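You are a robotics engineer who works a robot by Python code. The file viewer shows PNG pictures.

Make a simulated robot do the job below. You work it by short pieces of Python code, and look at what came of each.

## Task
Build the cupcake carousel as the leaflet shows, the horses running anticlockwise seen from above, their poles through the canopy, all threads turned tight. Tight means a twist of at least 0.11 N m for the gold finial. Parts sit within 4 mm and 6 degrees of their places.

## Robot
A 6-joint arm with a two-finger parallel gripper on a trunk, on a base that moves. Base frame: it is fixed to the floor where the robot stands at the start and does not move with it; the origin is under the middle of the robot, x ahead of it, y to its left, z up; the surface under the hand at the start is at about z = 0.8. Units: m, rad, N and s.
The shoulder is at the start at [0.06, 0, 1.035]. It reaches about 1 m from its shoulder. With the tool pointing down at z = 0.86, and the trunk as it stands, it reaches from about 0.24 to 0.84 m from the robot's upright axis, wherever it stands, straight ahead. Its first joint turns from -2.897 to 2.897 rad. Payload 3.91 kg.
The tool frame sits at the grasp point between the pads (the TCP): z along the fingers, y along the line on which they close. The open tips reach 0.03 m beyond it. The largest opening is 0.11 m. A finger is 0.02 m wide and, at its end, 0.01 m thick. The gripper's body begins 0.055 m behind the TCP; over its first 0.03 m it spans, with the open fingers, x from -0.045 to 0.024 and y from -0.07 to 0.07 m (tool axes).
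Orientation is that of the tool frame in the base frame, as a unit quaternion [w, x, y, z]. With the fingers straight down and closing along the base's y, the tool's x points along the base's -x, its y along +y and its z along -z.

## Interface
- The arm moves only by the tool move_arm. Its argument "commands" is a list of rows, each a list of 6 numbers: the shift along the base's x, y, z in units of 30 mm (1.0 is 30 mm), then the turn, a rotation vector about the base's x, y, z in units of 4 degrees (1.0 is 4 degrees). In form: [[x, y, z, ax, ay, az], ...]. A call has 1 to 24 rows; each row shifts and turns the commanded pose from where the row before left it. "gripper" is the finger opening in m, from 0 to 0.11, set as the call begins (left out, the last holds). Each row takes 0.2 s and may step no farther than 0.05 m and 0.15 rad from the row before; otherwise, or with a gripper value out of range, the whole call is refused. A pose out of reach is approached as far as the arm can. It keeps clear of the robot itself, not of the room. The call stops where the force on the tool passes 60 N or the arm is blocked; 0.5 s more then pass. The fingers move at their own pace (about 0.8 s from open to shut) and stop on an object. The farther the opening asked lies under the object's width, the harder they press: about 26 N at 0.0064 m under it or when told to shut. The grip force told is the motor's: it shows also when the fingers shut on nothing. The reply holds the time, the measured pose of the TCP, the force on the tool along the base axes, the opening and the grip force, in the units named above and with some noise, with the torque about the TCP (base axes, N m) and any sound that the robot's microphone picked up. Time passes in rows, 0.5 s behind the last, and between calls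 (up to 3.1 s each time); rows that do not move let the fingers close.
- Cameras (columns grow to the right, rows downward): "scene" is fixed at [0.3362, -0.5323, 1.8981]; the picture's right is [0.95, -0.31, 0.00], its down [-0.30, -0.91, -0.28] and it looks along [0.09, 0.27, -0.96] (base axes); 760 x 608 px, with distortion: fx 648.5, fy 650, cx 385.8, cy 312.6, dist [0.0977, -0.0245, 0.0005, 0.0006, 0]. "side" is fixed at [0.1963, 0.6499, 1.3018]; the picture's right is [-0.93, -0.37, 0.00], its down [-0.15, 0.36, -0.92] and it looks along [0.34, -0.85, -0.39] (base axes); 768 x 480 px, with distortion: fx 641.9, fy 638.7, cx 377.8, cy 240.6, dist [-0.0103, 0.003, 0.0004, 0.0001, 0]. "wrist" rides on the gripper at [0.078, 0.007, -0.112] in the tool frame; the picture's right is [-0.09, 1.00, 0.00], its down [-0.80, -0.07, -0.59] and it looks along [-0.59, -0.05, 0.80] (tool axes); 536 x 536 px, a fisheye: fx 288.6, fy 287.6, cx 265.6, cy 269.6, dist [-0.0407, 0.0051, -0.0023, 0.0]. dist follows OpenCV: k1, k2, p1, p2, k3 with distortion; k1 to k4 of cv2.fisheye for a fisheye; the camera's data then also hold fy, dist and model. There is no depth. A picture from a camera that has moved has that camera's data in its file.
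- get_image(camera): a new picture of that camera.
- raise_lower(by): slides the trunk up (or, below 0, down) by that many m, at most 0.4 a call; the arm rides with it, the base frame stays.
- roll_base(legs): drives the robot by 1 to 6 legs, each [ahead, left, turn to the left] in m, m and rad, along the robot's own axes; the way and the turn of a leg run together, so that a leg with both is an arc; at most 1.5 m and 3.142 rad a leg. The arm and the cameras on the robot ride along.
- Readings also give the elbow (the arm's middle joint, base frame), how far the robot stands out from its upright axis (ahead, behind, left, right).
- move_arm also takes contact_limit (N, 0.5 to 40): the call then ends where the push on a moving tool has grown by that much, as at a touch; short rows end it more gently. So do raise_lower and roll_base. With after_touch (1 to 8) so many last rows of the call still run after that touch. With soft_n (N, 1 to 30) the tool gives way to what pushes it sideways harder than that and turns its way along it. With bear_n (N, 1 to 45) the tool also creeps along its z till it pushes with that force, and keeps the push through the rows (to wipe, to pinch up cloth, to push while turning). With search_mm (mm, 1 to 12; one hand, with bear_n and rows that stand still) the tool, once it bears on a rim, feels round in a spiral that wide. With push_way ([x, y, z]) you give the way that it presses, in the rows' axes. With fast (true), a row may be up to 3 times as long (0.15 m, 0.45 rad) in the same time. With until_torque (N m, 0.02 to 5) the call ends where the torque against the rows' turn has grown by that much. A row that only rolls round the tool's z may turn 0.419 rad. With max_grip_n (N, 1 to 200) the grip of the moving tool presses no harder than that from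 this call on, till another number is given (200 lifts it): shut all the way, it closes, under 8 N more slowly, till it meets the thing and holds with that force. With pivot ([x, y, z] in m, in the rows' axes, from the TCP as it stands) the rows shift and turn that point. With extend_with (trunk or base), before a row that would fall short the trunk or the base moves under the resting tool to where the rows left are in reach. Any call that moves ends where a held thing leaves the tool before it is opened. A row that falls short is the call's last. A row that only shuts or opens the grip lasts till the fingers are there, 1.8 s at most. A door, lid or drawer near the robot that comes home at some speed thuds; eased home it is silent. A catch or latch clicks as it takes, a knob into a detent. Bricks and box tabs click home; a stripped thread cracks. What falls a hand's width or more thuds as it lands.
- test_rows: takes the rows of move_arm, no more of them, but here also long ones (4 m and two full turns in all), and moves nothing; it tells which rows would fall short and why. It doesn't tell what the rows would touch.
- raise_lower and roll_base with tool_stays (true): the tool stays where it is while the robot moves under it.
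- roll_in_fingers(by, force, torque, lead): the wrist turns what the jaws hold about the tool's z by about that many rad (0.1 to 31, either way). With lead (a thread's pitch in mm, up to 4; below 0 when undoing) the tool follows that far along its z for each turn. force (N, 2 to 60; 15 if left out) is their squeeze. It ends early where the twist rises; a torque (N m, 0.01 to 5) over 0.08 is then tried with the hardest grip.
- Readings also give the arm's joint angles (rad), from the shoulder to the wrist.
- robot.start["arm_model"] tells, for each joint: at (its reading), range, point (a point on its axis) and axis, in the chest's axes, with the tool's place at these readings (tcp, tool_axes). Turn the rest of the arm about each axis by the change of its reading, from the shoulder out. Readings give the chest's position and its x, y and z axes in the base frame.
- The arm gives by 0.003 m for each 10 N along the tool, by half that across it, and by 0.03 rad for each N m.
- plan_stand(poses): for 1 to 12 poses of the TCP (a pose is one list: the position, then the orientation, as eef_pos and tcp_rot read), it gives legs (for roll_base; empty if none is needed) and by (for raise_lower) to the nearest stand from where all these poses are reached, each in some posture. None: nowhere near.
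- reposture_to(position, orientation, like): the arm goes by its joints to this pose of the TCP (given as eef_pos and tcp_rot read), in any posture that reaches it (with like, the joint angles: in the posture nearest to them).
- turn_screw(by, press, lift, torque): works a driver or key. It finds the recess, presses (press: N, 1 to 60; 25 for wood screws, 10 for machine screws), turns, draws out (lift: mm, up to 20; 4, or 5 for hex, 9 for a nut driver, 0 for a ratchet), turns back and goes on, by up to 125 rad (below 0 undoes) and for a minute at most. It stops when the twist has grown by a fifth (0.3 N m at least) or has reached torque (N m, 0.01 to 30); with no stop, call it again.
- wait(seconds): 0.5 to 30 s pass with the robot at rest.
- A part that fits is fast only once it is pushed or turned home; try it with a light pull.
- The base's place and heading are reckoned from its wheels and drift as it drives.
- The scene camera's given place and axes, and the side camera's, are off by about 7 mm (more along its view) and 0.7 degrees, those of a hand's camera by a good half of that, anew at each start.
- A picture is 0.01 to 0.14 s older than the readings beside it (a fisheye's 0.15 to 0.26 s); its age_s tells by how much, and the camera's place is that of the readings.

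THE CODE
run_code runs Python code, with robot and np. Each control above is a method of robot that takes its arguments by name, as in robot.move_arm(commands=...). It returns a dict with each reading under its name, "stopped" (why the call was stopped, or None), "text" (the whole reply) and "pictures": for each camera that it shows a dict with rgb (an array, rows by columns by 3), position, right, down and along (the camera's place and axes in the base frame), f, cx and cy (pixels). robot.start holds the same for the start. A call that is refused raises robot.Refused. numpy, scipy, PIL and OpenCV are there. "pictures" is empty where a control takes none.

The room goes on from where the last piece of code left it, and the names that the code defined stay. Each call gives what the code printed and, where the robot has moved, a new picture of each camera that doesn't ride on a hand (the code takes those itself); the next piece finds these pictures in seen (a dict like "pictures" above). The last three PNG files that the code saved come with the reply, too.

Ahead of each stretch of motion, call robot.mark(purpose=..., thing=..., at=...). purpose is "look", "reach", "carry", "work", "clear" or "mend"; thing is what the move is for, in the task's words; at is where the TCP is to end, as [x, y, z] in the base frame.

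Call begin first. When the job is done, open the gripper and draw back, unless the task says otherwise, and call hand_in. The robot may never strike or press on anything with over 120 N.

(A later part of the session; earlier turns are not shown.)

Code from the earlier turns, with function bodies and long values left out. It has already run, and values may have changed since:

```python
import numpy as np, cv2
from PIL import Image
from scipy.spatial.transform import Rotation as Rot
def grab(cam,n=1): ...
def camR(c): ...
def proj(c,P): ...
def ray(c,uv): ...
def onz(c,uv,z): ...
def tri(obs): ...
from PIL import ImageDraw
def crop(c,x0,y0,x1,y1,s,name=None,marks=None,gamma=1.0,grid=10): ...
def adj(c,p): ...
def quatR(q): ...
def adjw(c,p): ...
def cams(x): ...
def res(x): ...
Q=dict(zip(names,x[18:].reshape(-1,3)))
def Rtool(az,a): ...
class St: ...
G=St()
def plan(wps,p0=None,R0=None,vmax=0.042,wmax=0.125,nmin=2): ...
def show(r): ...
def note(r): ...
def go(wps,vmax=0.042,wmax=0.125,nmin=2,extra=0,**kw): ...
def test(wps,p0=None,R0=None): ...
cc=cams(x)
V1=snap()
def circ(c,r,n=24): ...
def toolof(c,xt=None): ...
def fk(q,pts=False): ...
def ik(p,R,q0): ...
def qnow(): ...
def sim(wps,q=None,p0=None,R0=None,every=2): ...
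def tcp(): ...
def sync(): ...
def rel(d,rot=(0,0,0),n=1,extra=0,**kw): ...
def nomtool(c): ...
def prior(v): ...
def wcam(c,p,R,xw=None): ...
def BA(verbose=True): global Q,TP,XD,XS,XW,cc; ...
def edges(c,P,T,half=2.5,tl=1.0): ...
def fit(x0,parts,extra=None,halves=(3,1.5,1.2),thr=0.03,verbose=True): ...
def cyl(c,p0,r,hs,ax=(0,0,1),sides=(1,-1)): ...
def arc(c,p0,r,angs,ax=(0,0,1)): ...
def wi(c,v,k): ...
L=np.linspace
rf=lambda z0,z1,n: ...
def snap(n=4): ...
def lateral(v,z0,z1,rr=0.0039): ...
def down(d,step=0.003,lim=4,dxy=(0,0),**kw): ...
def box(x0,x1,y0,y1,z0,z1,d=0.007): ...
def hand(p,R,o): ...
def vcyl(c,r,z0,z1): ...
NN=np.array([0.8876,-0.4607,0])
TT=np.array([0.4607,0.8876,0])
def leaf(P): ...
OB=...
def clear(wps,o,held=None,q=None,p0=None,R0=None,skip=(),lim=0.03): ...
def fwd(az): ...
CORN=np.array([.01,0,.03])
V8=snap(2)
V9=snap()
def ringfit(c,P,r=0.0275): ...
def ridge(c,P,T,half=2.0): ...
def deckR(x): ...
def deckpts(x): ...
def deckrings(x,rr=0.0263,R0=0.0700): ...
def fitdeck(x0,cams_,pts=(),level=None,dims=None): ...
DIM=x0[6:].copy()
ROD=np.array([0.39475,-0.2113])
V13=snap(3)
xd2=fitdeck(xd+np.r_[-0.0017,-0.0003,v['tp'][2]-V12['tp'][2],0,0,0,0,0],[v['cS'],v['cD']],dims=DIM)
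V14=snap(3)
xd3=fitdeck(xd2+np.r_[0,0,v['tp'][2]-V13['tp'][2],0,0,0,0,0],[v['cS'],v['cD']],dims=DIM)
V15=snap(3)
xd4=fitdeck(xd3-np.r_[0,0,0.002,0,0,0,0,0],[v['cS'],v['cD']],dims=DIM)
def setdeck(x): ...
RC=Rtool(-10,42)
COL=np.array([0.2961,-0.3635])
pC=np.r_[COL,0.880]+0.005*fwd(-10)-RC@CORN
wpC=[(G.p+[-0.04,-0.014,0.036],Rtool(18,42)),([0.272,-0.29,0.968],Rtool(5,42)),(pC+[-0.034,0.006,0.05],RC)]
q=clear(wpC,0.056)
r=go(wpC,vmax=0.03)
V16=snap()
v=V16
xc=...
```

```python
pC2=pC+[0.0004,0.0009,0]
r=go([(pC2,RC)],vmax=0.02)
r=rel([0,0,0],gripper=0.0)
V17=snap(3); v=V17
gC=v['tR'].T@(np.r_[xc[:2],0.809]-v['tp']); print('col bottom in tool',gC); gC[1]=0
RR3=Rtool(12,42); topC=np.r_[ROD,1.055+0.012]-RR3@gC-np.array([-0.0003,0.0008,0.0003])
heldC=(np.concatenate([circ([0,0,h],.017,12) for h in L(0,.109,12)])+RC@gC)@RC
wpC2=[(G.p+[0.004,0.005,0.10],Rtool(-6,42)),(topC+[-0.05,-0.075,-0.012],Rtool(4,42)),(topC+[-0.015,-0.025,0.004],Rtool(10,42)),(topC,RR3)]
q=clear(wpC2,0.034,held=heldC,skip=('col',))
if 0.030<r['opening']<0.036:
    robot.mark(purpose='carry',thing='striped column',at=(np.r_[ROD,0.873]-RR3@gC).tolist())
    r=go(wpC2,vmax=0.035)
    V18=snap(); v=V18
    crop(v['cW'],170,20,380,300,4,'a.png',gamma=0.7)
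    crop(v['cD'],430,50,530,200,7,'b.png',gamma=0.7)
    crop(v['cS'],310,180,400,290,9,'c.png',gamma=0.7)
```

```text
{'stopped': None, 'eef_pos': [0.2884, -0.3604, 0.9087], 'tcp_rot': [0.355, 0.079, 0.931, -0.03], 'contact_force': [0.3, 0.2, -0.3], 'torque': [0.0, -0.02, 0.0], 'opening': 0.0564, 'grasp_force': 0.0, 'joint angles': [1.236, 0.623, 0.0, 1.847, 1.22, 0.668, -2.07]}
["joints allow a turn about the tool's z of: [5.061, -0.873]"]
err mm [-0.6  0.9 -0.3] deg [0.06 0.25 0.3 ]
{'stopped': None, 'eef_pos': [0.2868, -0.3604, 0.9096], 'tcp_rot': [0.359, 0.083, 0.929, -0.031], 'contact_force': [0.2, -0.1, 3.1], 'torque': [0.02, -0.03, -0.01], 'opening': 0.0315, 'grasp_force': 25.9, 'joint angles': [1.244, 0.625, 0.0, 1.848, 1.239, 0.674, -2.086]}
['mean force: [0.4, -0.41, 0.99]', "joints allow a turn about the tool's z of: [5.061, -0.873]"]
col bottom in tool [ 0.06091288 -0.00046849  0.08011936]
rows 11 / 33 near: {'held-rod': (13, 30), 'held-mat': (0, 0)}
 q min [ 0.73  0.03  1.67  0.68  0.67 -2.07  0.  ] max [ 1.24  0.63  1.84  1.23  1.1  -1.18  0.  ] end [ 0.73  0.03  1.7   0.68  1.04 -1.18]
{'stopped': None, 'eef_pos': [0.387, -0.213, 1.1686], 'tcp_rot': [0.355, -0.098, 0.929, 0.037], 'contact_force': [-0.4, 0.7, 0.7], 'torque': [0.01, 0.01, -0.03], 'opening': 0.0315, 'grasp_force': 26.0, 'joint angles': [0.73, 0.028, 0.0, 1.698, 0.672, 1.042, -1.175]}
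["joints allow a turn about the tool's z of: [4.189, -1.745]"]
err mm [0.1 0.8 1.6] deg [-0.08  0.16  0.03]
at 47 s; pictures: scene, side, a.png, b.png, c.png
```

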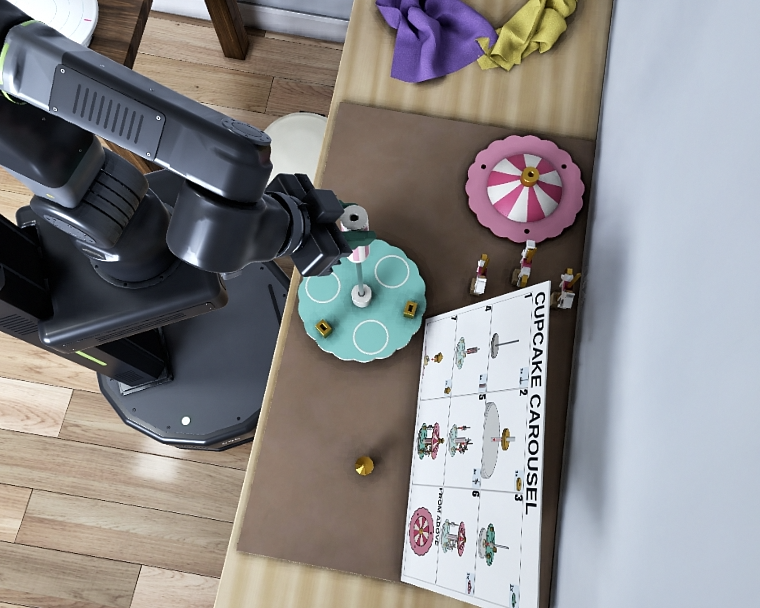

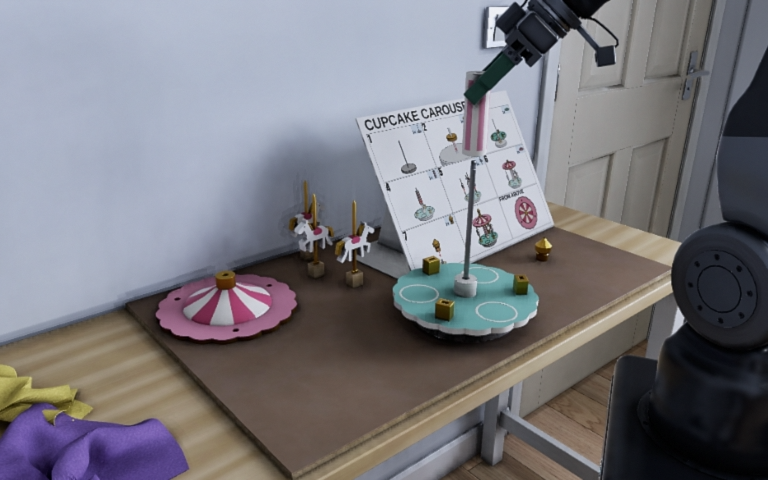

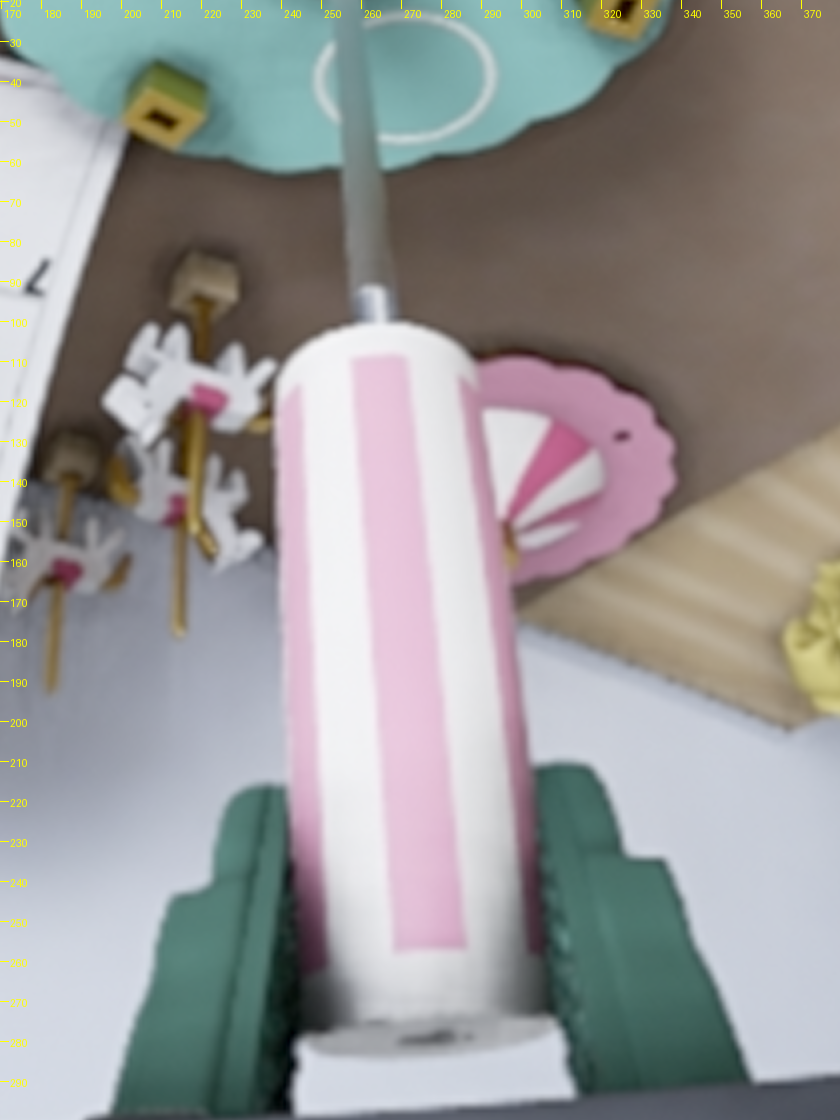

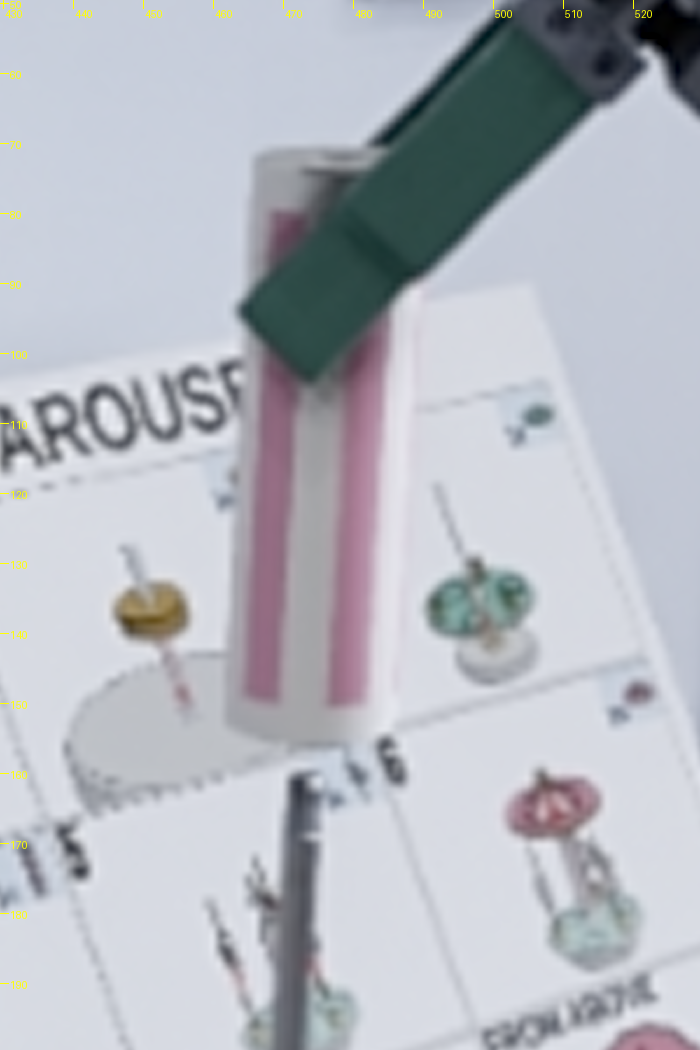

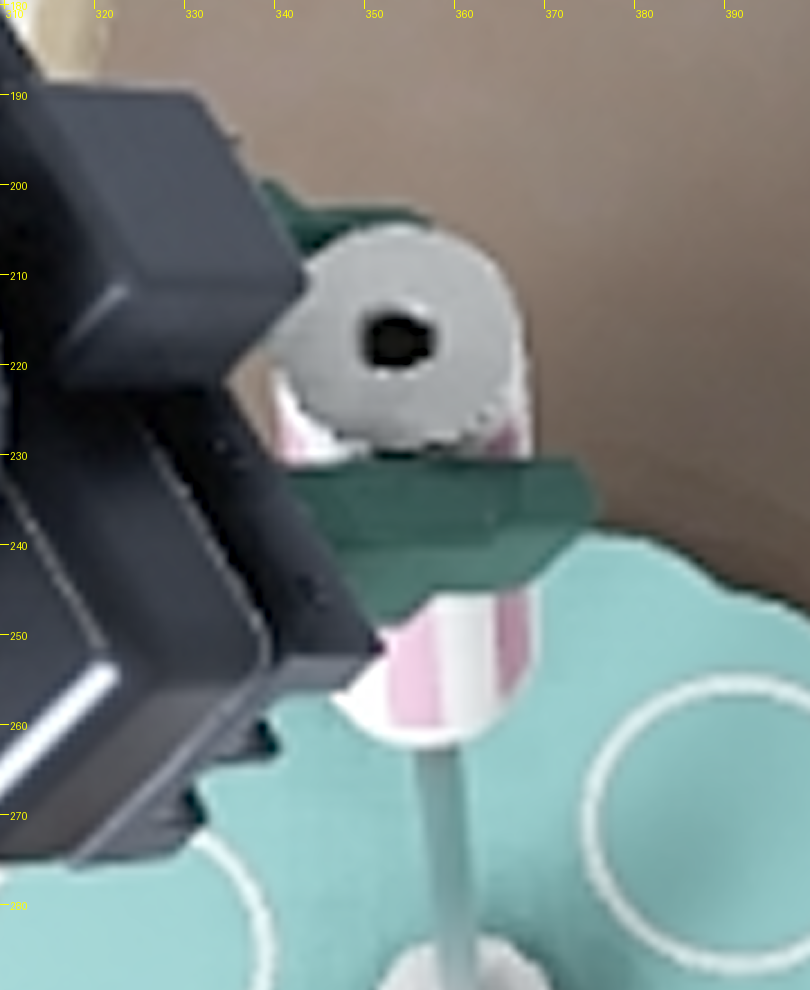

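```python
v=V18
b0=v['tp']+v['tR']@gC
ax=lambda x:np.array([x[3],x[4],1.])/np.linalg.norm([x[3],x[4],1.])
HC=0.110
parts=[(v['cD'],lambda x,c:cyl(c,x[:3],x[5],np.r_[L(.003,.055,25),L(.09,.105,8)],ax(x),sides=(1,))),(v['cD'],lambda x,c:cyl(c,x[:3],x[5],np.r_[L(.003,.055,25),L(.09,.105,8)],ax(x),sides=(-1,))),(v['cD'],lambda x,c:arc(c,x[:3],x[5],L(-60,60,12),ax(x))),
(v['cS'],lambda x,c:arc(c,x[:3],x[5],L(-50,80,16),ax(x))),(v['cS'],lambda x,c:arc(c,x[:3]+HC*ax(x),x[5],L(110,200,16),ax(x)))]
xk=fit(np.r_[b0,0,0,.0167],parts,extra=lambda x:list((proj(v['cS'],x[:3]+HC*ax(x))[0]-(353.7,217.3))/0.15)+[x[4]/0.005],thr=0.02); print('fixed cams',xk.round(5),fit.sd.round(5)); o=fit.ob
xr3=fit([.395,-.2112,.004],[(v['cD'],rf(0.9,1.04,30)),(wi(cc['S'],V16,'S'),rf(0.92,1.02,15))]); print('rod fixed cams',xr3.round(5))
y=v['tR'][:,1]*[1,1,0]; y/=np.linalg.norm(y); f_=np.cross(y,[0,0,1])
xl=fit([0,0,.0167],[(v['cW'],lambda x,c:cyl(c,xk[:3]+y*x[0],x[2],L(.003,.065,25),ax(xk)-y*(ax(xk)@y)+y*x[1]))]); print('wrist col',xl)
pr,_=lateral(v,0.98,1.05); print('rod-col along y (wrist)',((pr-xk[:3])@y-xl[0])*1000,' fixed:',(xr3[:2]-xk[:2])@y[:2]*1000,' along fwd',(xr3[:2]-xk[:2])@f_[:2]*1000)
crop(v['cD'],430,50,530,200,7,'b.png',gamma=1.5,marks=np.concatenate(o[:3]))
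crop(v['cS'],310,180,400,290,9,'c.png',gamma=0.7,marks=np.concatenate(o[3:]))
```

```text
n/median/rms [(25, 0.0, 0.27), (32, 0.01, 0.31), (11, 0.11, 0.36), (16, -0.08, 0.51), (16, -0.02, 0.12)]
fixed cams [ 0.39522 -0.21164  1.06636  0.00568  0.00566  0.01653] [1.20e-04 2.10e-04 2.10e-04 1.93e-03 2.64e-03 6.00e-05]
n/median/rms [(58, -0.0, 0.28), (30, -0.01, 0.22)]
rod fixed cams [ 0.39477 -0.21182  0.00378]
n/median/rms [(47, 0.0, 0.23)]
wrist col [0.00033791 0.00767286 0.01696065]
n/median/rms [(43, 0.0, 0.3)]
rod-col along y (wrist) 0.7766116840398493  fixed: -0.08840856756374058  along fwd -0.4800784951714136
at 47 s; pictures: b.png, c.png
```

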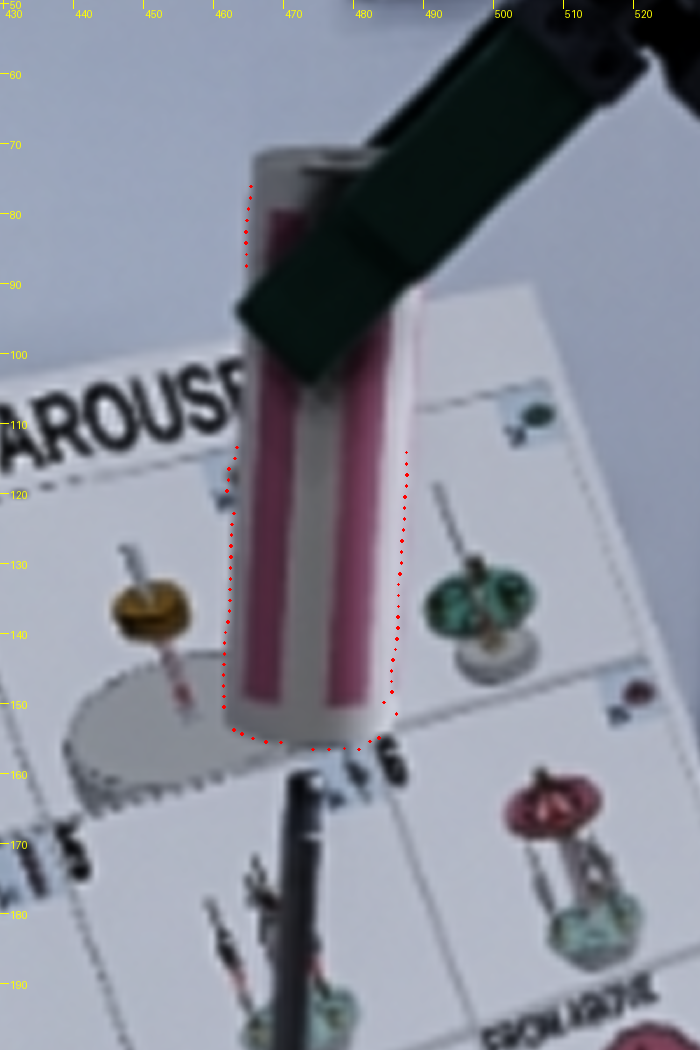

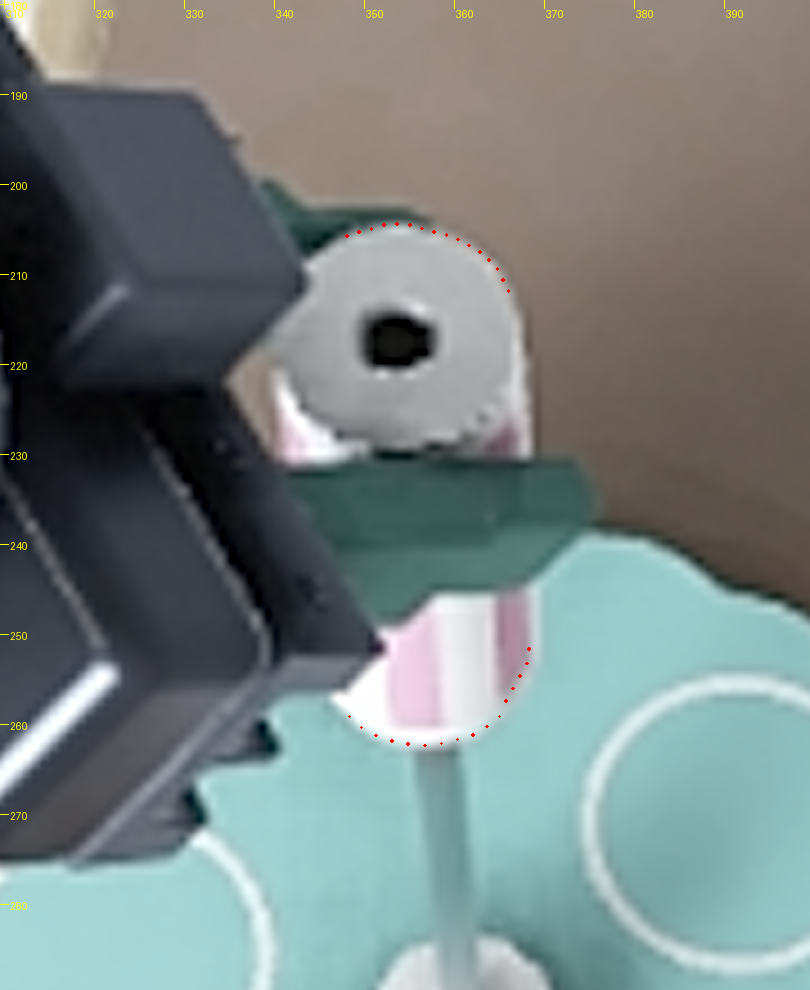

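```python
rows=[[-0.0011/0.03,-0.00025/0.03,-0.004/0.03,0.3/4,-0.3/4,0]]+[[0,0,-0.004/0.03,0,0,0] for _ in range(9)]
r=robot.move_arm(commands=rows,contact_limit=4); note(r)
if r['stopped'] is None:
    G.p=G.p+np.array(rows).sum(0)[:3]*0.03; G.R=Rot.from_rotvec(np.radians([.3,-.3,0])).as_matrix()@G.R
    if np.linalg.norm(r['contact_force'])<4:
        r=go([(G.p+[0.0002,0.0004,-(1.0664-0.04-0.873-0.003)],G.R)],vmax=0.012,extra=2)
V19=snap(3); v=V19
print((v['tp']-V18['tp'])+xk[:3])
crop(v['cW'],170,20,380,300,4,'a.png',gamma=0.7)
crop(v['cD'],420,150,530,320,6,'b.png',gamma=0.7)
```

```text
{'stopped': None, 'eef_pos': [0.386, -0.2132, 1.128], 'tcp_rot': [0.36, -0.097, 0.927, 0.04], 'contact_force': [-0.5, -0.5, -0.8], 'torque': [-0.03, 0.04, -0.02], 'opening': 0.0315, 'grasp_force': 26.2, 'joint angles': [0.745, 0.077, 0.0, 1.772, 0.74, 0.958, -1.288]}
["joints allow a turn about the tool's z of: [4.189, -1.571]"]
{'stopped': None, 'eef_pos': [0.3857, -0.2126, 0.9765], 'tcp_rot': [0.36, -0.097, 0.927, 0.039], 'contact_force': [-2.2, -0.6, -0.8], 'torque': [-0.04, 0.05, -0.02], 'opening': 0.0315, 'grasp_force': 25.8, 'joint angles': [0.803, 0.384, 0.0, 1.936, 1.089, 0.7, -1.84]}
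['mean force: [-1.03, -0.96, -0.46]', "joints allow a turn about the tool's z of: [4.712, -1.047]"]
err mm [-0.3  1.1 -0.1] deg [-0.07 -0.12  0.  ]
[ 0.39461797 -0.21163389  0.87542308]
at 53 s; pictures: scene, side, a.png, b.png
```

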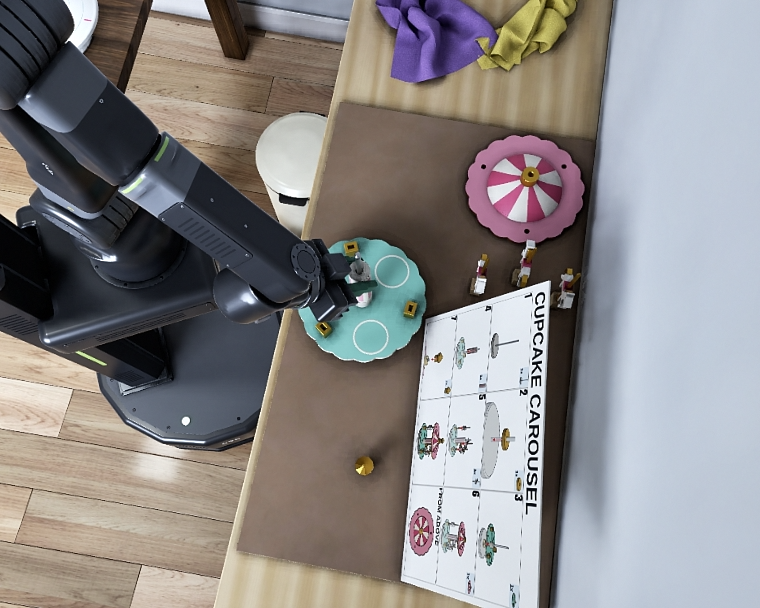

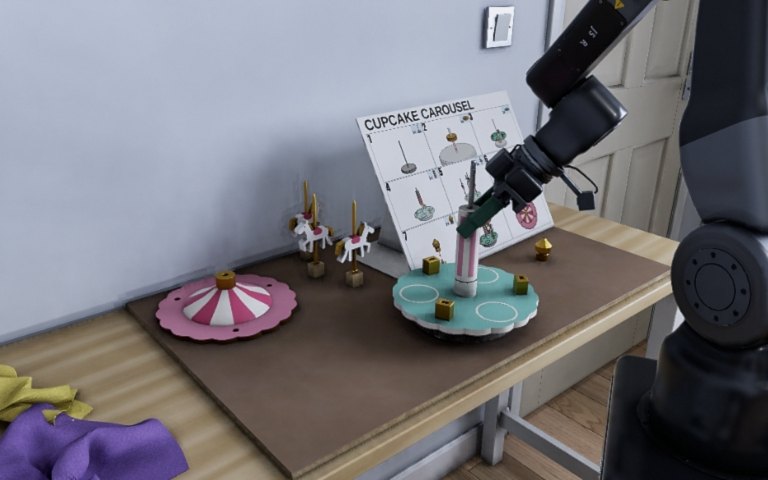

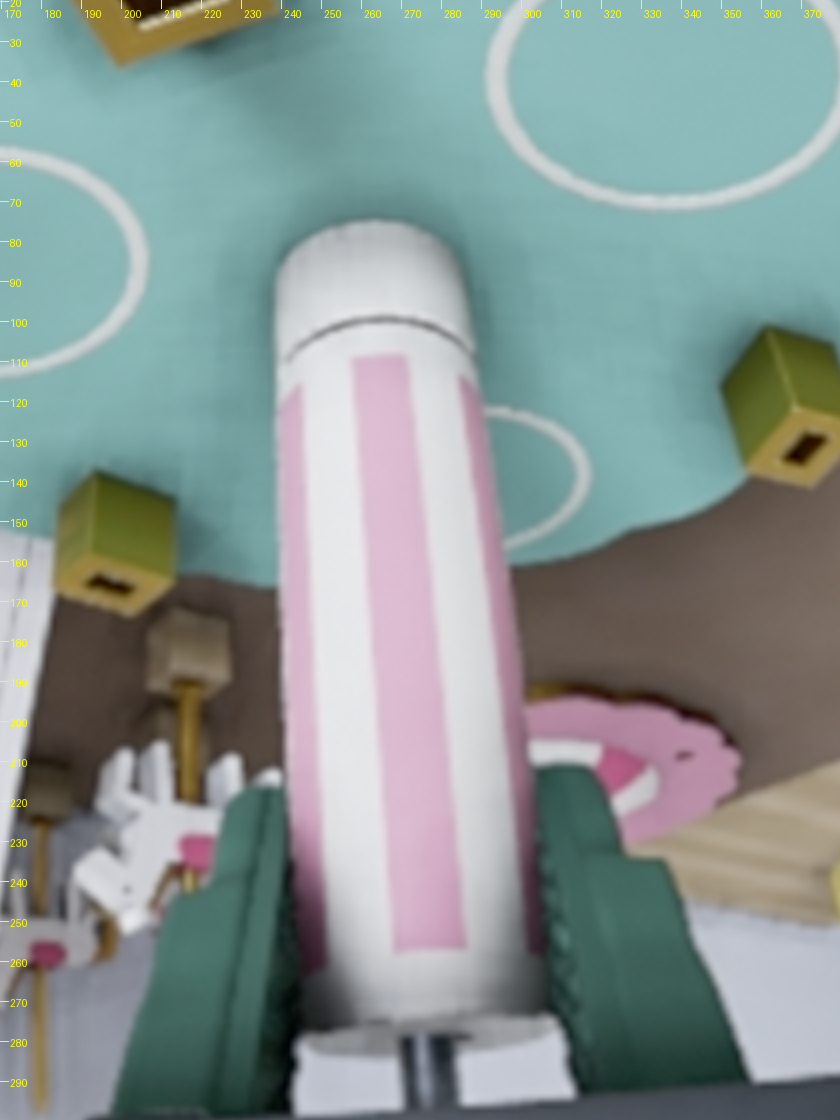

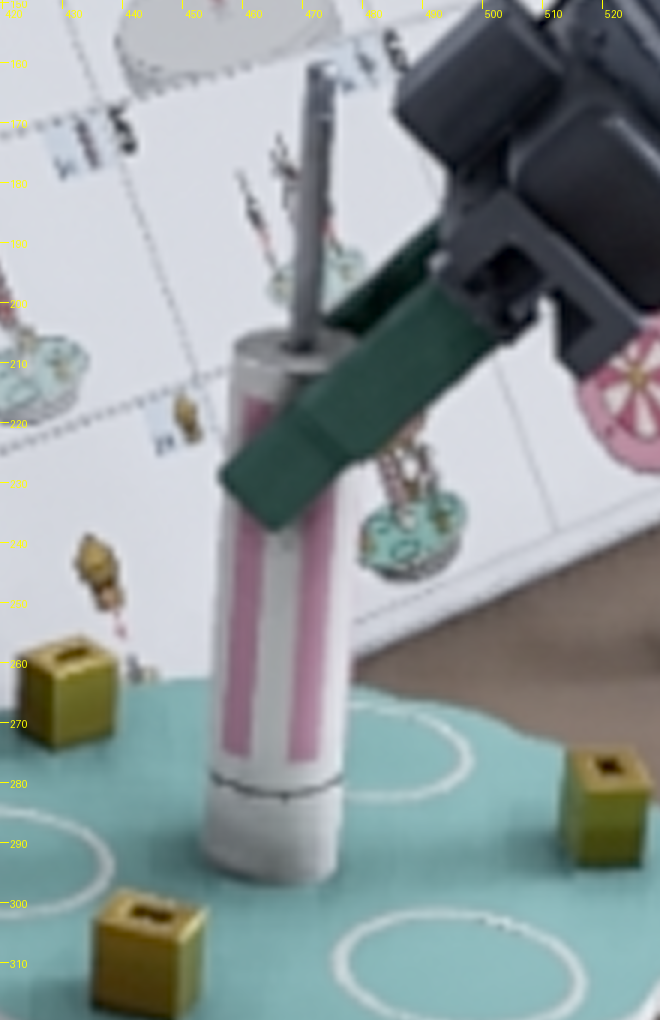

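```python
r=rel([-0.0002,-0.0002,-0.0018],n=1)
robot.mark(purpose='clear',thing='striped column',at=(G.p+[-0.04,-0.008,0.03]).tolist())
r=rel([0,0,0],gripper=0.052)
V20=snap(4); v=V20
OB['col']=vcyl(ROD,.017,.8,.983)
xd5=fitdeck(xd4,[v['cS'],v['cD']],dims=DIM)
def plane_view(c,o,e1,e2,w,h,s,name=None,gamma=0.7):
    a=np.arange(w[0],w[1],s); b=np.arange(h[1],h[0],-s); A,B=np.meshgrid(a,b)
    uv=proj(c,np.array(o)+A.reshape(-1,1)*e1+B.reshape(-1,1)*e2).astype(np.float32)
    im=cv2.remap(c['rgb'].astype(np.float32),uv[:,0].reshape(A.shape),uv[:,1].reshape(A.shape),cv2.INTER_CUBIC)
    I=Image.fromarray((np.clip(im/255,0,1)**gamma*255).astype(np.uint8)); D=ImageDraw.Draw(I)
    for t in np.arange(np.ceil(w[0]*100),w[1]*100): X=(t/100-w[0])/s; D.line([X,0,X,8],fill=(255,0,0)); D.text((X+2,8),'%d'%(t*10),fill=(255,0,0))
    for t in np.arange(np.ceil(h[0]*100),h[1]*100): Y=(h[1]-t/100)/s; D.line([0,Y,8,Y],fill=(255,0,0)); D.text((10,Y-4),'%d'%(t*10),fill=(255,0,0))
    if name: I.save(name)
    return I
Z=np.array([0,0,1.])
def hcat(ims,name):
    I=Image.new('RGB',(sum(i.width for i in ims),max(i.height for i in ims))); x=0
    for i in ims: I.paste(i,(x,0)); x+=i.width
    I.save(name)
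o=np.r_[Q['H1'][:2],0]-0.006*NN
hcat([plane_view(cc['W4'],o,-TT,Z,(-.045,.045),(.8,.97),.0002),plane_view(wi(cc['D'],V1,'D'),o,-TT,Z,(-.045,.045),(.8,.97),.0002),plane_view(V8['cW'] if 'cW' in V8 else v['cW'],o,-TT,Z,(-.045,.045),(.8,.97),.0002)],'a.png')
hcat([plane_view(v['cS'],np.r_[Q[k][:2],0.9],NN,TT,(-.035,.035),(-.05,.05),.00015) for k in('H1','H2','H3')],'b.png')
```

```text
{'stopped': None, 'eef_pos': [0.3865, -0.2134, 0.9756], 'tcp_rot': [0.36, -0.097, 0.927, 0.04], 'contact_force': [-1.4, -0.2, 1.5], 'torque': [-0.01, 0.03, -0.02], 'opening': 0.0315, 'grasp_force': 26.0, 'joint angles': [0.806, 0.391, 0.0, 1.934, 1.094, 0.703, -1.847]}
["joints allow a turn about the tool's z of: [4.712, -1.047]"]
{'stopped': None, 'eef_pos': [0.3863, -0.2132, 0.9739], 'tcp_rot': [0.36, -0.097, 0.927, 0.04], 'contact_force': [-0.3, 0.7, 0.7], 'torque': [-0.01, -0.05, 0.01], 'opening': 0.0517, 'grasp_force': 0.0, 'joint angles': [0.808, 0.391, 0.0, 1.937, 1.098, 0.702, -1.852]}
['mean force: [0.16, -0.3, 1.16]', "joints allow a turn about the tool's z of: [4.712, -1.047]"]
[(123, 0.1), (145, 0.1)] []
deck [ 0.39423 -0.21114  0.84872] tilt deg [-0.    0.05] angle A -35.18 [0.02833 0.06998]
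at 54 s; pictures: scene, side, a.png, b.png
```

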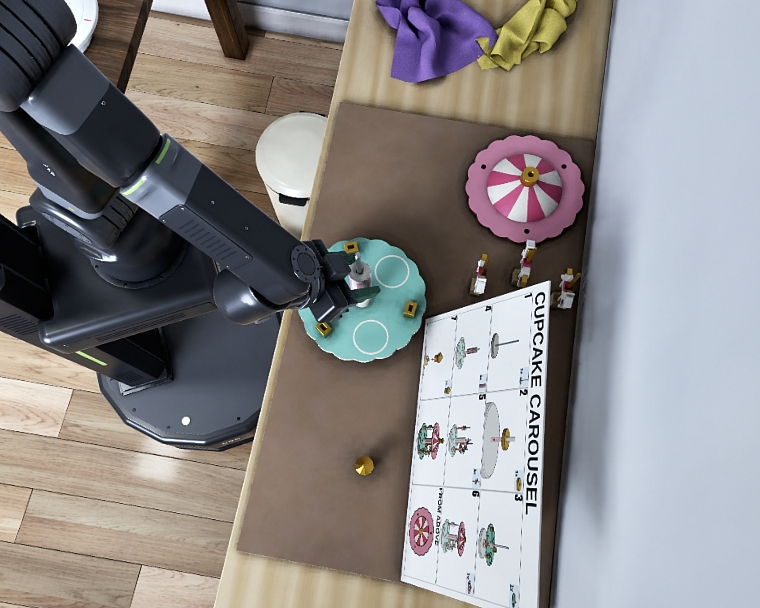

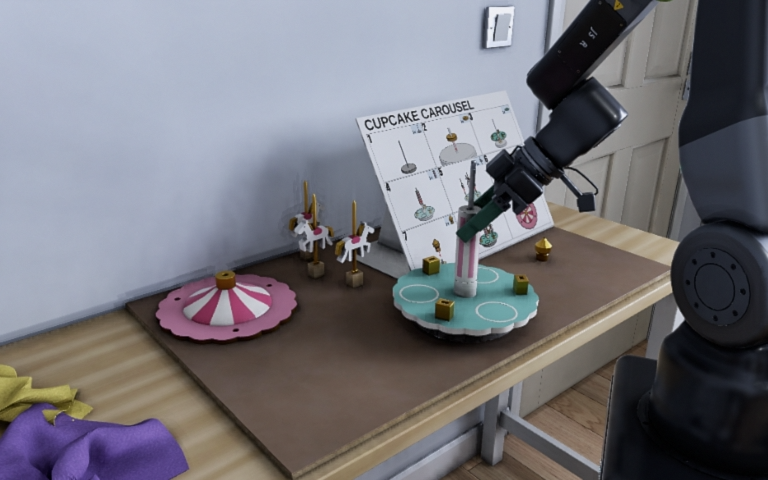

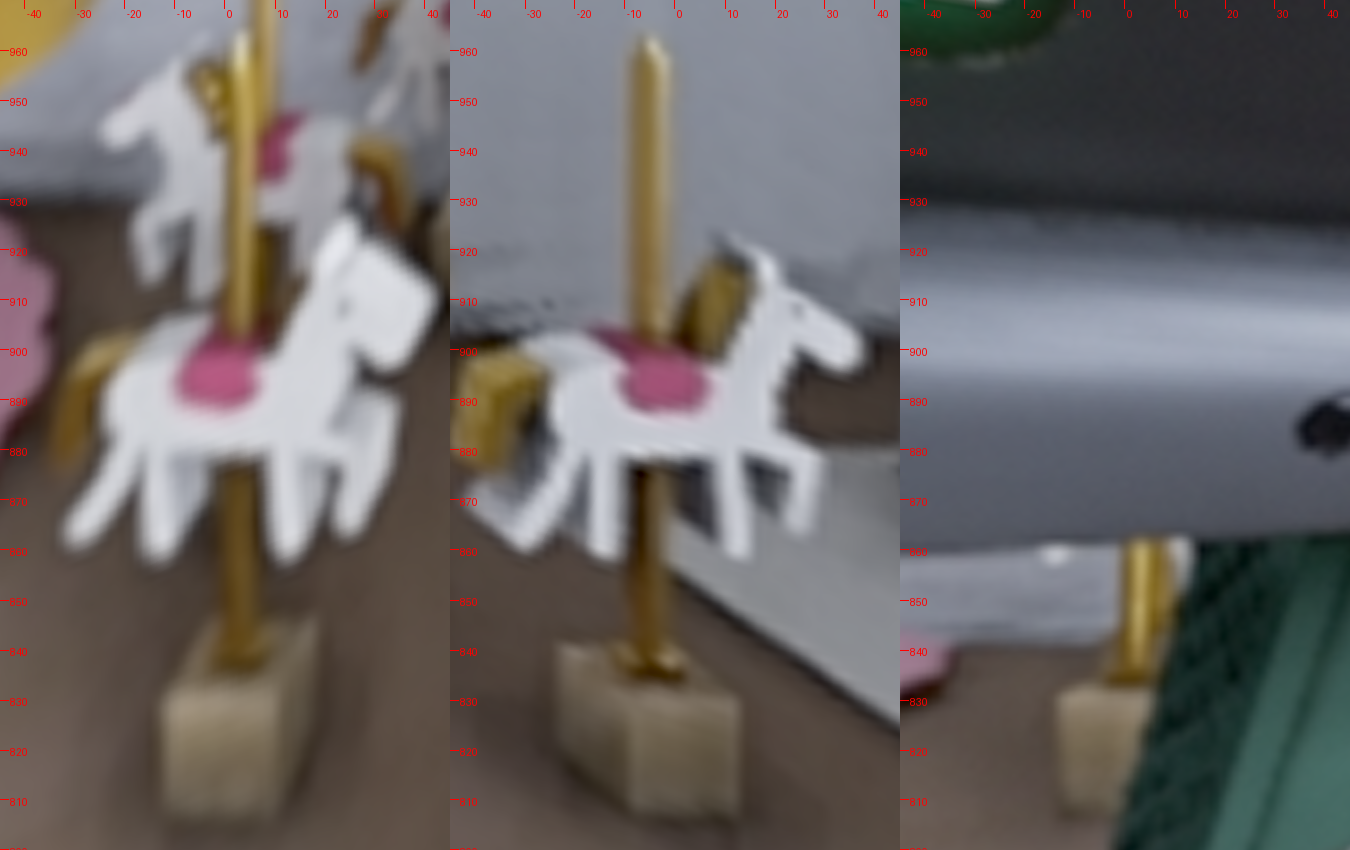

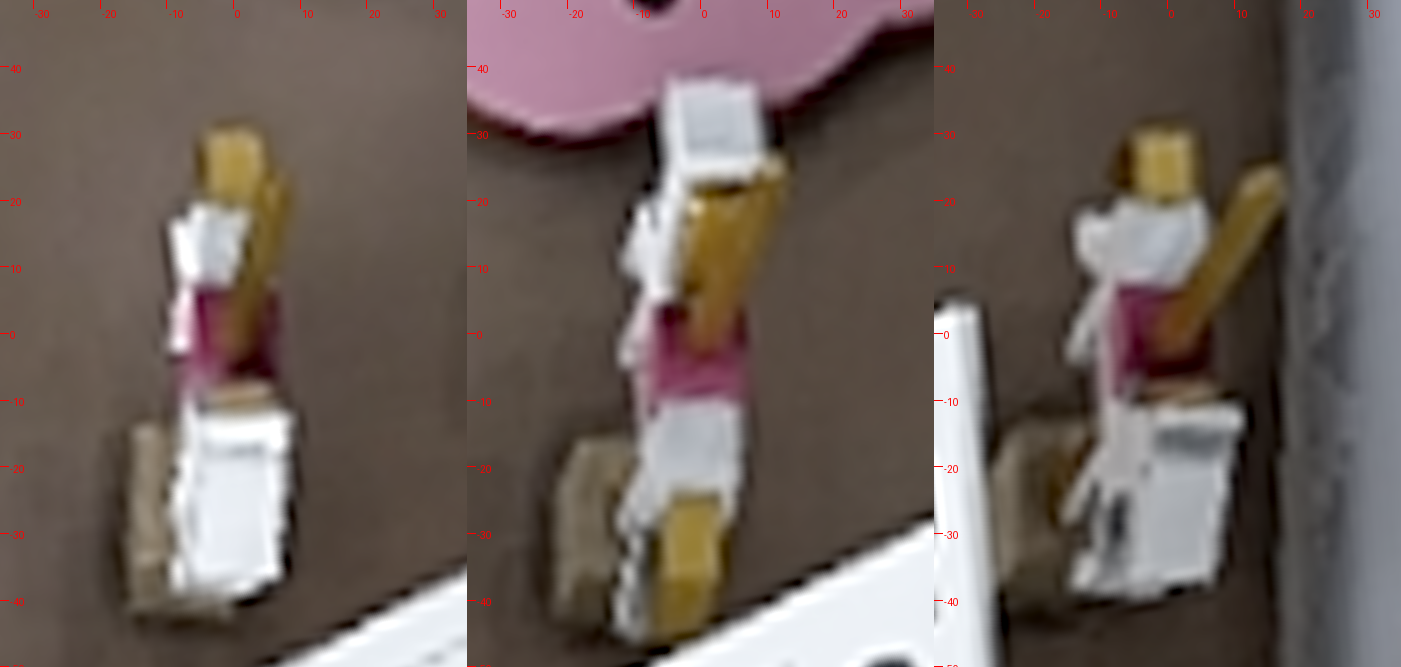

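```python
setdeck(xd5)
for k in('H1','H2','H3'): OB[k+'b']=vcyl(Q[k],.035,.858,.921)
def grasp_pole(xy,az,a,zc=0.9255):
    R=Rtool(az,a)
    # pole axis crosses the pad's middle line 15 mm above the lowest corner
    g=np.array([0,0,0.03])-np.array([0,0,1.])*((0.016-0.01*np.sin(np.radians(a)))/np.cos(np.radians(a)))
    return np.r_[xy,zc+0.016]-R@g,R
def state(p,R,o,q0,skip=(),lim=0.05):
    q,e=ik(p,R,q0); P=hand(p,R,o); d={k:round(f(P).min()*1000) for k,f in OB.items() if k not in skip and f(P).min()<lim}
    return q.round(2),round(e,4),d
SK=deckpts(xd5); PHI={'sA':-35.2,'sC':84.8,'sB':204.8}; HEAD={'H1':-117.4,'H2':62.6,'H3':-117.4}
q0=np.array([0.4,0.5,1.5,0,0.8,0])
for h,s,opts in (('H1','sB',[(-35,20),(-45,20),(-55,20),(-35,30),(-45,30),(-55,30)]),('H3','sC',[(-45,20),(-55,20),(-45,30),(-55,30),(-45,36),(-55,36)]),('H2','sA',[(-27,0),(-45,0),(-27,10),(-45,10)])):
    for az,a in opts:
        p,R=grasp_pole(Q[h][:2],az,a); az2=(az+PHI[s]+90-HEAD[h]+180)%360-180; p2,R2=grasp_pole(SK[s][:2],az2,a,0.9255+0.04)
        print(h,az,a,*state(p,R,0.03,q0,skip=(h,h+'b')),'| place az',round(az2),*state(p2,R2,0.03,q0))
```

```text
H1 -35 20 [ 0.28  0.7   1.51 -0.2   0.61  0.48] 0.0 {'leaf': 29, 'H2b': 22} | place az 17 [ 0.79  0.28  1.91  0.42  0.83 -1.36] 0.0 {}
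H1 -45 20 [ 0.26  0.71  1.51 -0.29  0.64  0.74] 0.0 {'leaf': 29, 'H2': 47, 'H2b': 19} | place az 7 [ 0.76  0.26  1.94  0.4   0.75 -1.15] 0.0 {}
H1 -55 20 [ 0.24  0.72  1.5  -0.36  0.68  0.98] 0.0 {'leaf': 31, 'H2': 45, 'H2b': 18} | place az -3 [ 0.73  0.24  1.98  0.35  0.68 -0.92] 0.0 {'col': 46}
H1 -35 30 [ 0.27  0.68  1.68 -0.54  0.33  0.82] 0.0 {'leaf': 29, 'H2': 49, 'H2b': 23} | place az 17 [ 0.92  0.29  1.91  0.67  0.86 -1.64] 0.0 {}
H1 -45 30 [ 0.25  0.69  1.69 -0.72  0.4   1.15] 0.0 {'leaf': 30, 'H2': 46, 'H2b': 21} | place az 7 [ 0.89  0.26  1.96  0.67  0.75 -1.47] 0.0 {'col': 49}
H1 -55 30 [ 0.22  0.71  1.66 -0.78  0.5   1.38] 0.0 {'leaf': 31, 'H2': 44, 'H2b': 19} | place az -3 [ 0.84  0.22  2.01  0.65  0.63 -1.27] 0.0 {'col': 45}
H3 -45 20 [ 0.31  0.98  0.97 -0.2   0.89  0.58] 0.0 {'leaf': 10, 'wall': 18, 'H2': 48, 'H2b': 35} | place az -113 [-0.01  0.4   1.91 -0.38  1.01  2.21] 0.0 {}
H3 -55 20 [ 0.29  0.99  0.95 -0.27  0.94  0.8 ] 0.0 {'leaf': 16, 'wall': 10, 'H2': 48, 'H2b': 36} | place az -123 [ 0.    0.42  1.87 -0.33  1.07  2.33] 0.0 {'col': 46}
H3 -45 30 [ 0.29  0.93  1.15 -0.42  0.63  0.78] 0.0 {'leaf': 10, 'wall': 19, 'H1': 41, 'H2': 36, 'H2b': 36} | place az -113 [-0.09  0.45  1.92 -0.52  1.1   2.37] 0.0 {'col': 49}
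H3 -55 30 [ 0.27  0.95  1.12 -0.51  0.71  1.03] 0.0 {'leaf': 15, 'wall': 16, 'H2': 36, 'H2b': 36} | place az -123 [-0.07  0.48  1.86 -0.45  1.18  2.46] 0.0 {'col': 45}
H3 -45 36 [ 0.28  0.92  1.26 -0.65  0.48  1.01] 0.0 {'leaf': 9, 'wall': 19, 'H1': 32, 'H2': 28, 'H2b': 35} | place az -113 [-0.12  0.49  1.92 -0.59  1.16  2.45] 0.0 {'col': 49}
H3 -55 36 [ 0.26  0.94  1.23 -0.74  0.6   1.24] 0.0 {'leaf': 18, 'wall': 16, 'H2': 28, 'H2b': 36} | place az -123 [-0.1   0.52  1.85 -0.51  1.24  2.53] 0.0 {'col': 45}
H2 -27 0 [0.29 0.97 0.91 0.   1.26 0.18] 0.0 {'leaf': 19, 'H1b': 26, 'H3b': 25} | place az -35 [ 0.44  0.57  1.53 -0.    1.05  0.17] 0.0 {'rod': 40}
H2 -45 0 [0.29 0.97 0.91 0.   1.26 0.49] 0.0 {'leaf': 16, 'H1': 49, 'H1b': 20, 'H3b': 31} | place az -53 [ 0.44  0.57  1.53 -0.    1.05  0.49] 0.0 {'rod': 40}
H2 -27 10 [ 0.28  0.89  1.08 -0.04  1.    0.21] 0.0 {'leaf': 18, 'H1b': 29, 'H3b': 24} | place az -35 [ 0.42  0.5   1.65 -0.04  0.82  0.21] 0.0 {'rod': 27}
H2 -45 10 [ 0.26  0.9   1.08 -0.1   1.01  0.57] 0.0 {'leaf': 20, 'H1': 45, 'H1b': 22, 'H3b': 30} | place az -53 [ 0.4   0.5   1.66 -0.12  0.83  0.6 ] 0.0 {'rod': 29}
at 54 s; pictures: none, as the robot has not moved
```

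```python
pH,RH=grasp_pole(Q['H1'][:2],-35,20)
wp=[(G.p+[-0.022,-0.005,0.085],Rtool(8,38)),([0.42,-0.213,1.125],Rtool(-10,30)),([0.535,-0.215,1.075],Rtool(-28,22)),(pH+[-0.008,0.006,0.05],RH)]
q=clear(wp,0.052)
q=clear([(pH,RH)],0.03,q=q,p0=wp[-1][0],R0=RH)
```

```text
rows 12 / 36 near: {'hand-rod': (9, 0), 'hand-col': (8, 3), 'hand-H1': (30, 35)}
 q min [ 0.26  0.07  1.49 -0.17  0.71 -1.84  0.  ] max [0.81 0.61 1.93 1.09 0.8  0.45 0.  ] end [ 0.27  0.61  1.49 -0.17  0.72  0.45]
rows 3 / 7 near: {'hand-leaf': (29, 6), 'hand-H1': (12, 3), 'hand-H1b': (4, 6), 'hand-H2b': (22, 6)}
 q min [ 0.27  0.61  1.49 -0.2   0.61  0.45  0.  ] max [ 0.28  0.7   1.51 -0.17  0.72  0.48  0.  ] end [ 0.28  0.7   1.51 -0.2   0.61  0.48]
at 54 s; pictures: none, as the robot has not moved
```

```python
robot.mark(purpose='reach',thing='first horse',at=pH.tolist())
r=go(wp,vmax=0.036)
V21=snap(); v=V21; print(v['tp']-G.p)
crop(v['cW'],130,60,410,300,5,'a.png',gamma=0.7,marks=proj(v['cW'],[Q[k] for k in('H1','H2','H3')]+[Q['H1']-[0,0,.124]]))
```

```text
{'stopped': None, 'eef_pos': [0.5785, -0.2339, 1.0092], 'tcp_rot': [0.165, 0.294, 0.94, -0.052], 'contact_force': [-0.3, -1.0, 0.1], 'torque': [-0.02, 0.0, -0.02], 'opening': 0.0517, 'grasp_force': 0.1, 'joint angles': [0.271, 0.607, 0.0, 1.491, -0.171, 0.721, 0.447]}
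["joints allow a turn about the tool's z of: [2.443, -3.491]"]
err mm [-0.9  1.1  2.1] deg [0.01 0.09 0.26]
[-0.00077699  0.00043911  0.00099328]
at 58 s; pictures: scene, side, a.png
```

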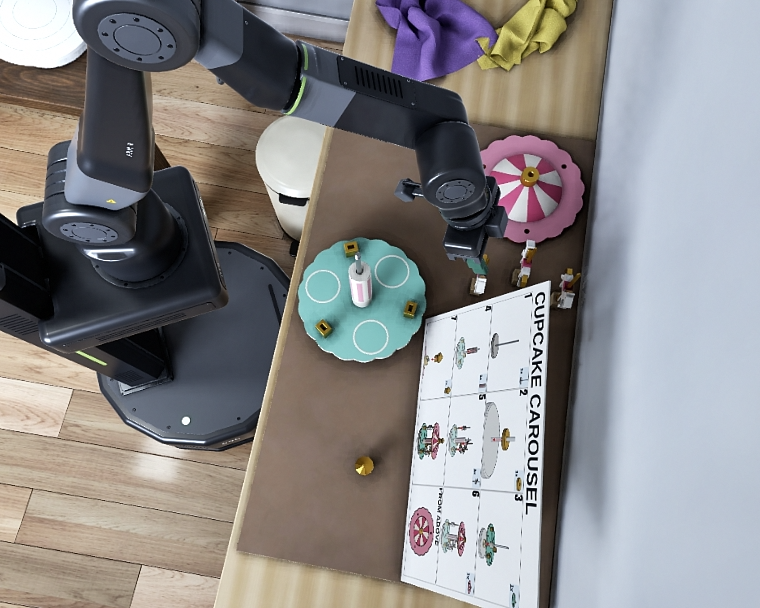

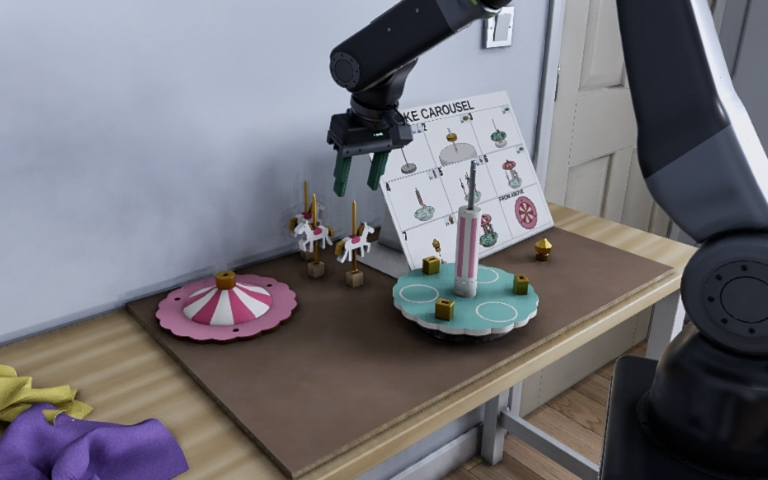

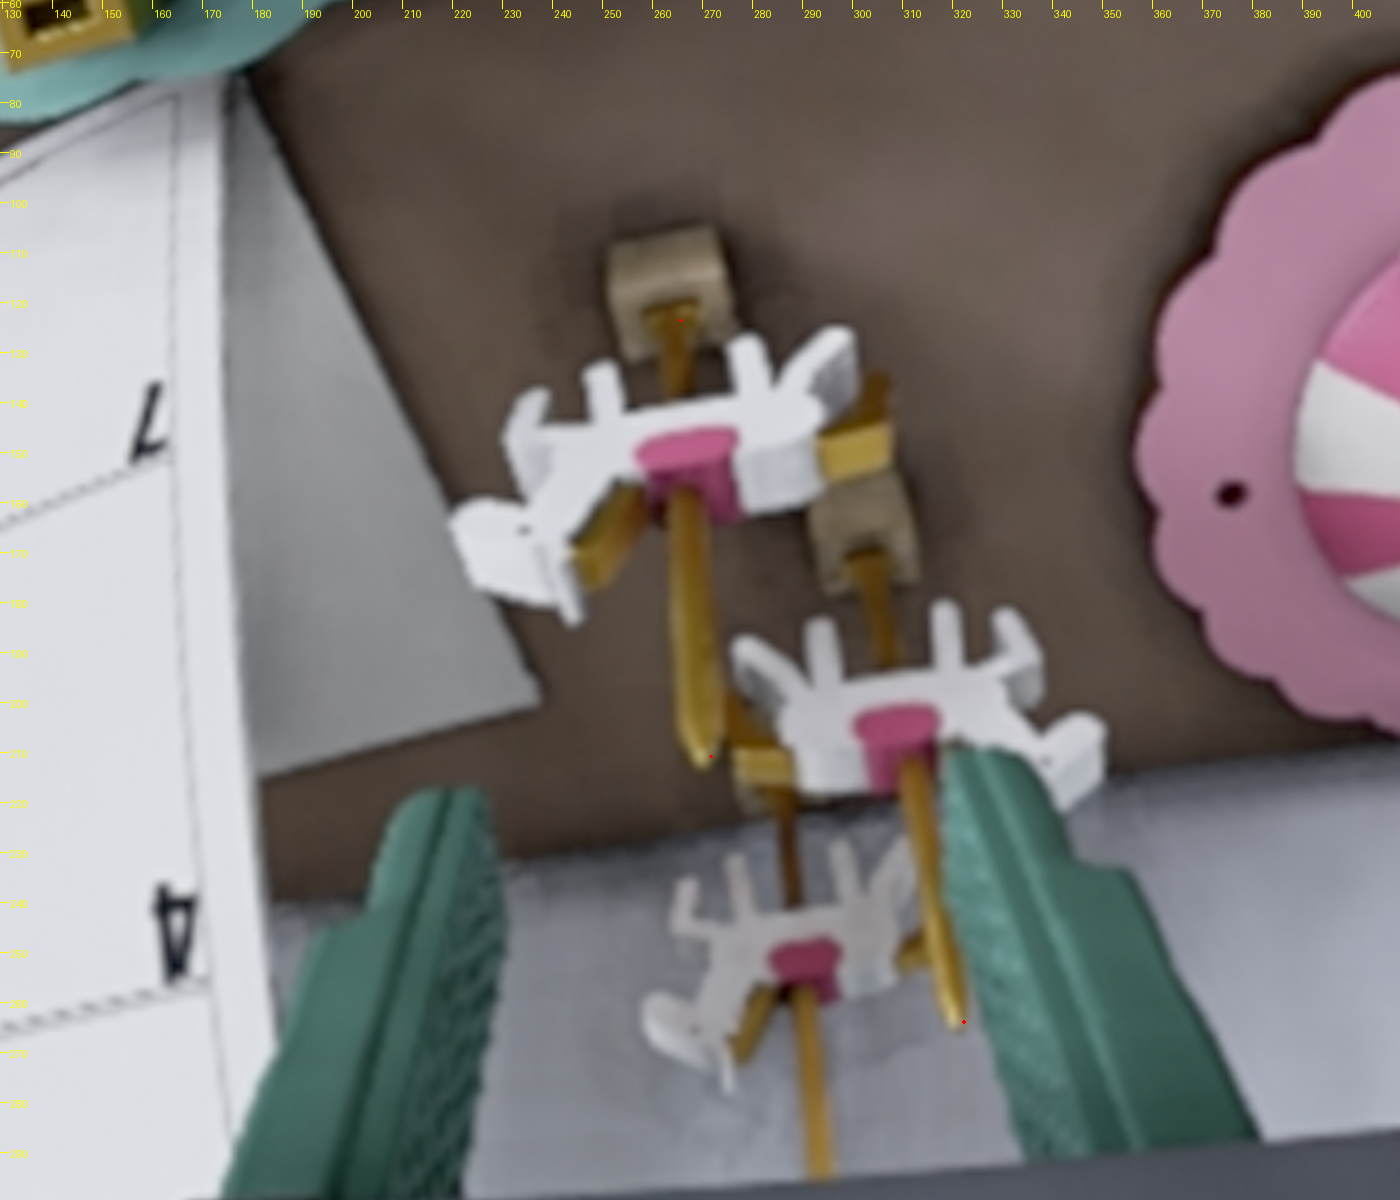

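```python
def pole_lat(v,xy,z0,z1):
    y=v['tR'][:,1]*[1,1,0]; y/=np.linalg.norm(y)
    x=fit([0.0,0.003],[(v['cW'],lambda x,c:cyl(c,np.r_[xy,0]+y*x[0],x[1],L(z0,z1,20)))],halves=(3.5,2,1.2)); p=np.r_[xy,(z0+z1)/2]+y*x[0]
    print('pole',p.round(4),'r',x[1].round(4),'in tool',(v['tR'].T@(p-v['tp'])*1000).round(1)); return p
p=pole_lat(v,Q['H1'][:2]-0.001*RH[:2,1],0.915,0.945)
pH,RH=grasp_pole(p[:2],-35,20); pH=pH-np.array([-0.0006,0.0006,0.0006])
r=go([(pH,RH)],vmax=0.02,gripper=0.024)
V22=snap(); v=V22
p=pole_lat(v,p[:2],0.91,0.945)
crop(v['cW'],190,120,360,300,6,'a.png',gamma=0.7,marks=fit.ob[0])
crop(v['cD'],310,160,400,290,8,'b.png',gamma=0.7)
```

```text
n/median/rms [(27, 0.0, 0.19)]
pole [ 0.592  -0.2443  0.93  ] r 0.0042 in tool [11.  -0.4 79.1]
{'stopped': None, 'eef_pos': [0.5881, -0.2399, 0.9564], 'tcp_rot': [0.164, 0.294, 0.94, -0.052], 'contact_force': [0.0, 1.5, -1.2], 'torque': [0.01, 0.01, 0.01], 'opening': 0.0236, 'grasp_force': 0.0, 'joint angles': [0.278, 0.703, 0.0, 1.508, -0.192, 0.609, 0.471]}
["joints allow a turn about the tool's z of: [2.443, -3.491]"]
err mm [ 0.1  1.8 -0.1] deg [0.04 0.19 0.25]
n/median/rms [(18, 0.0, 0.2)]
pole [ 0.5928 -0.2433  0.9275] r 0.0031 in tool [ 3.9  0.5 29.3]
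at 60 s; pictures: scene, side, a.png, b.png
```

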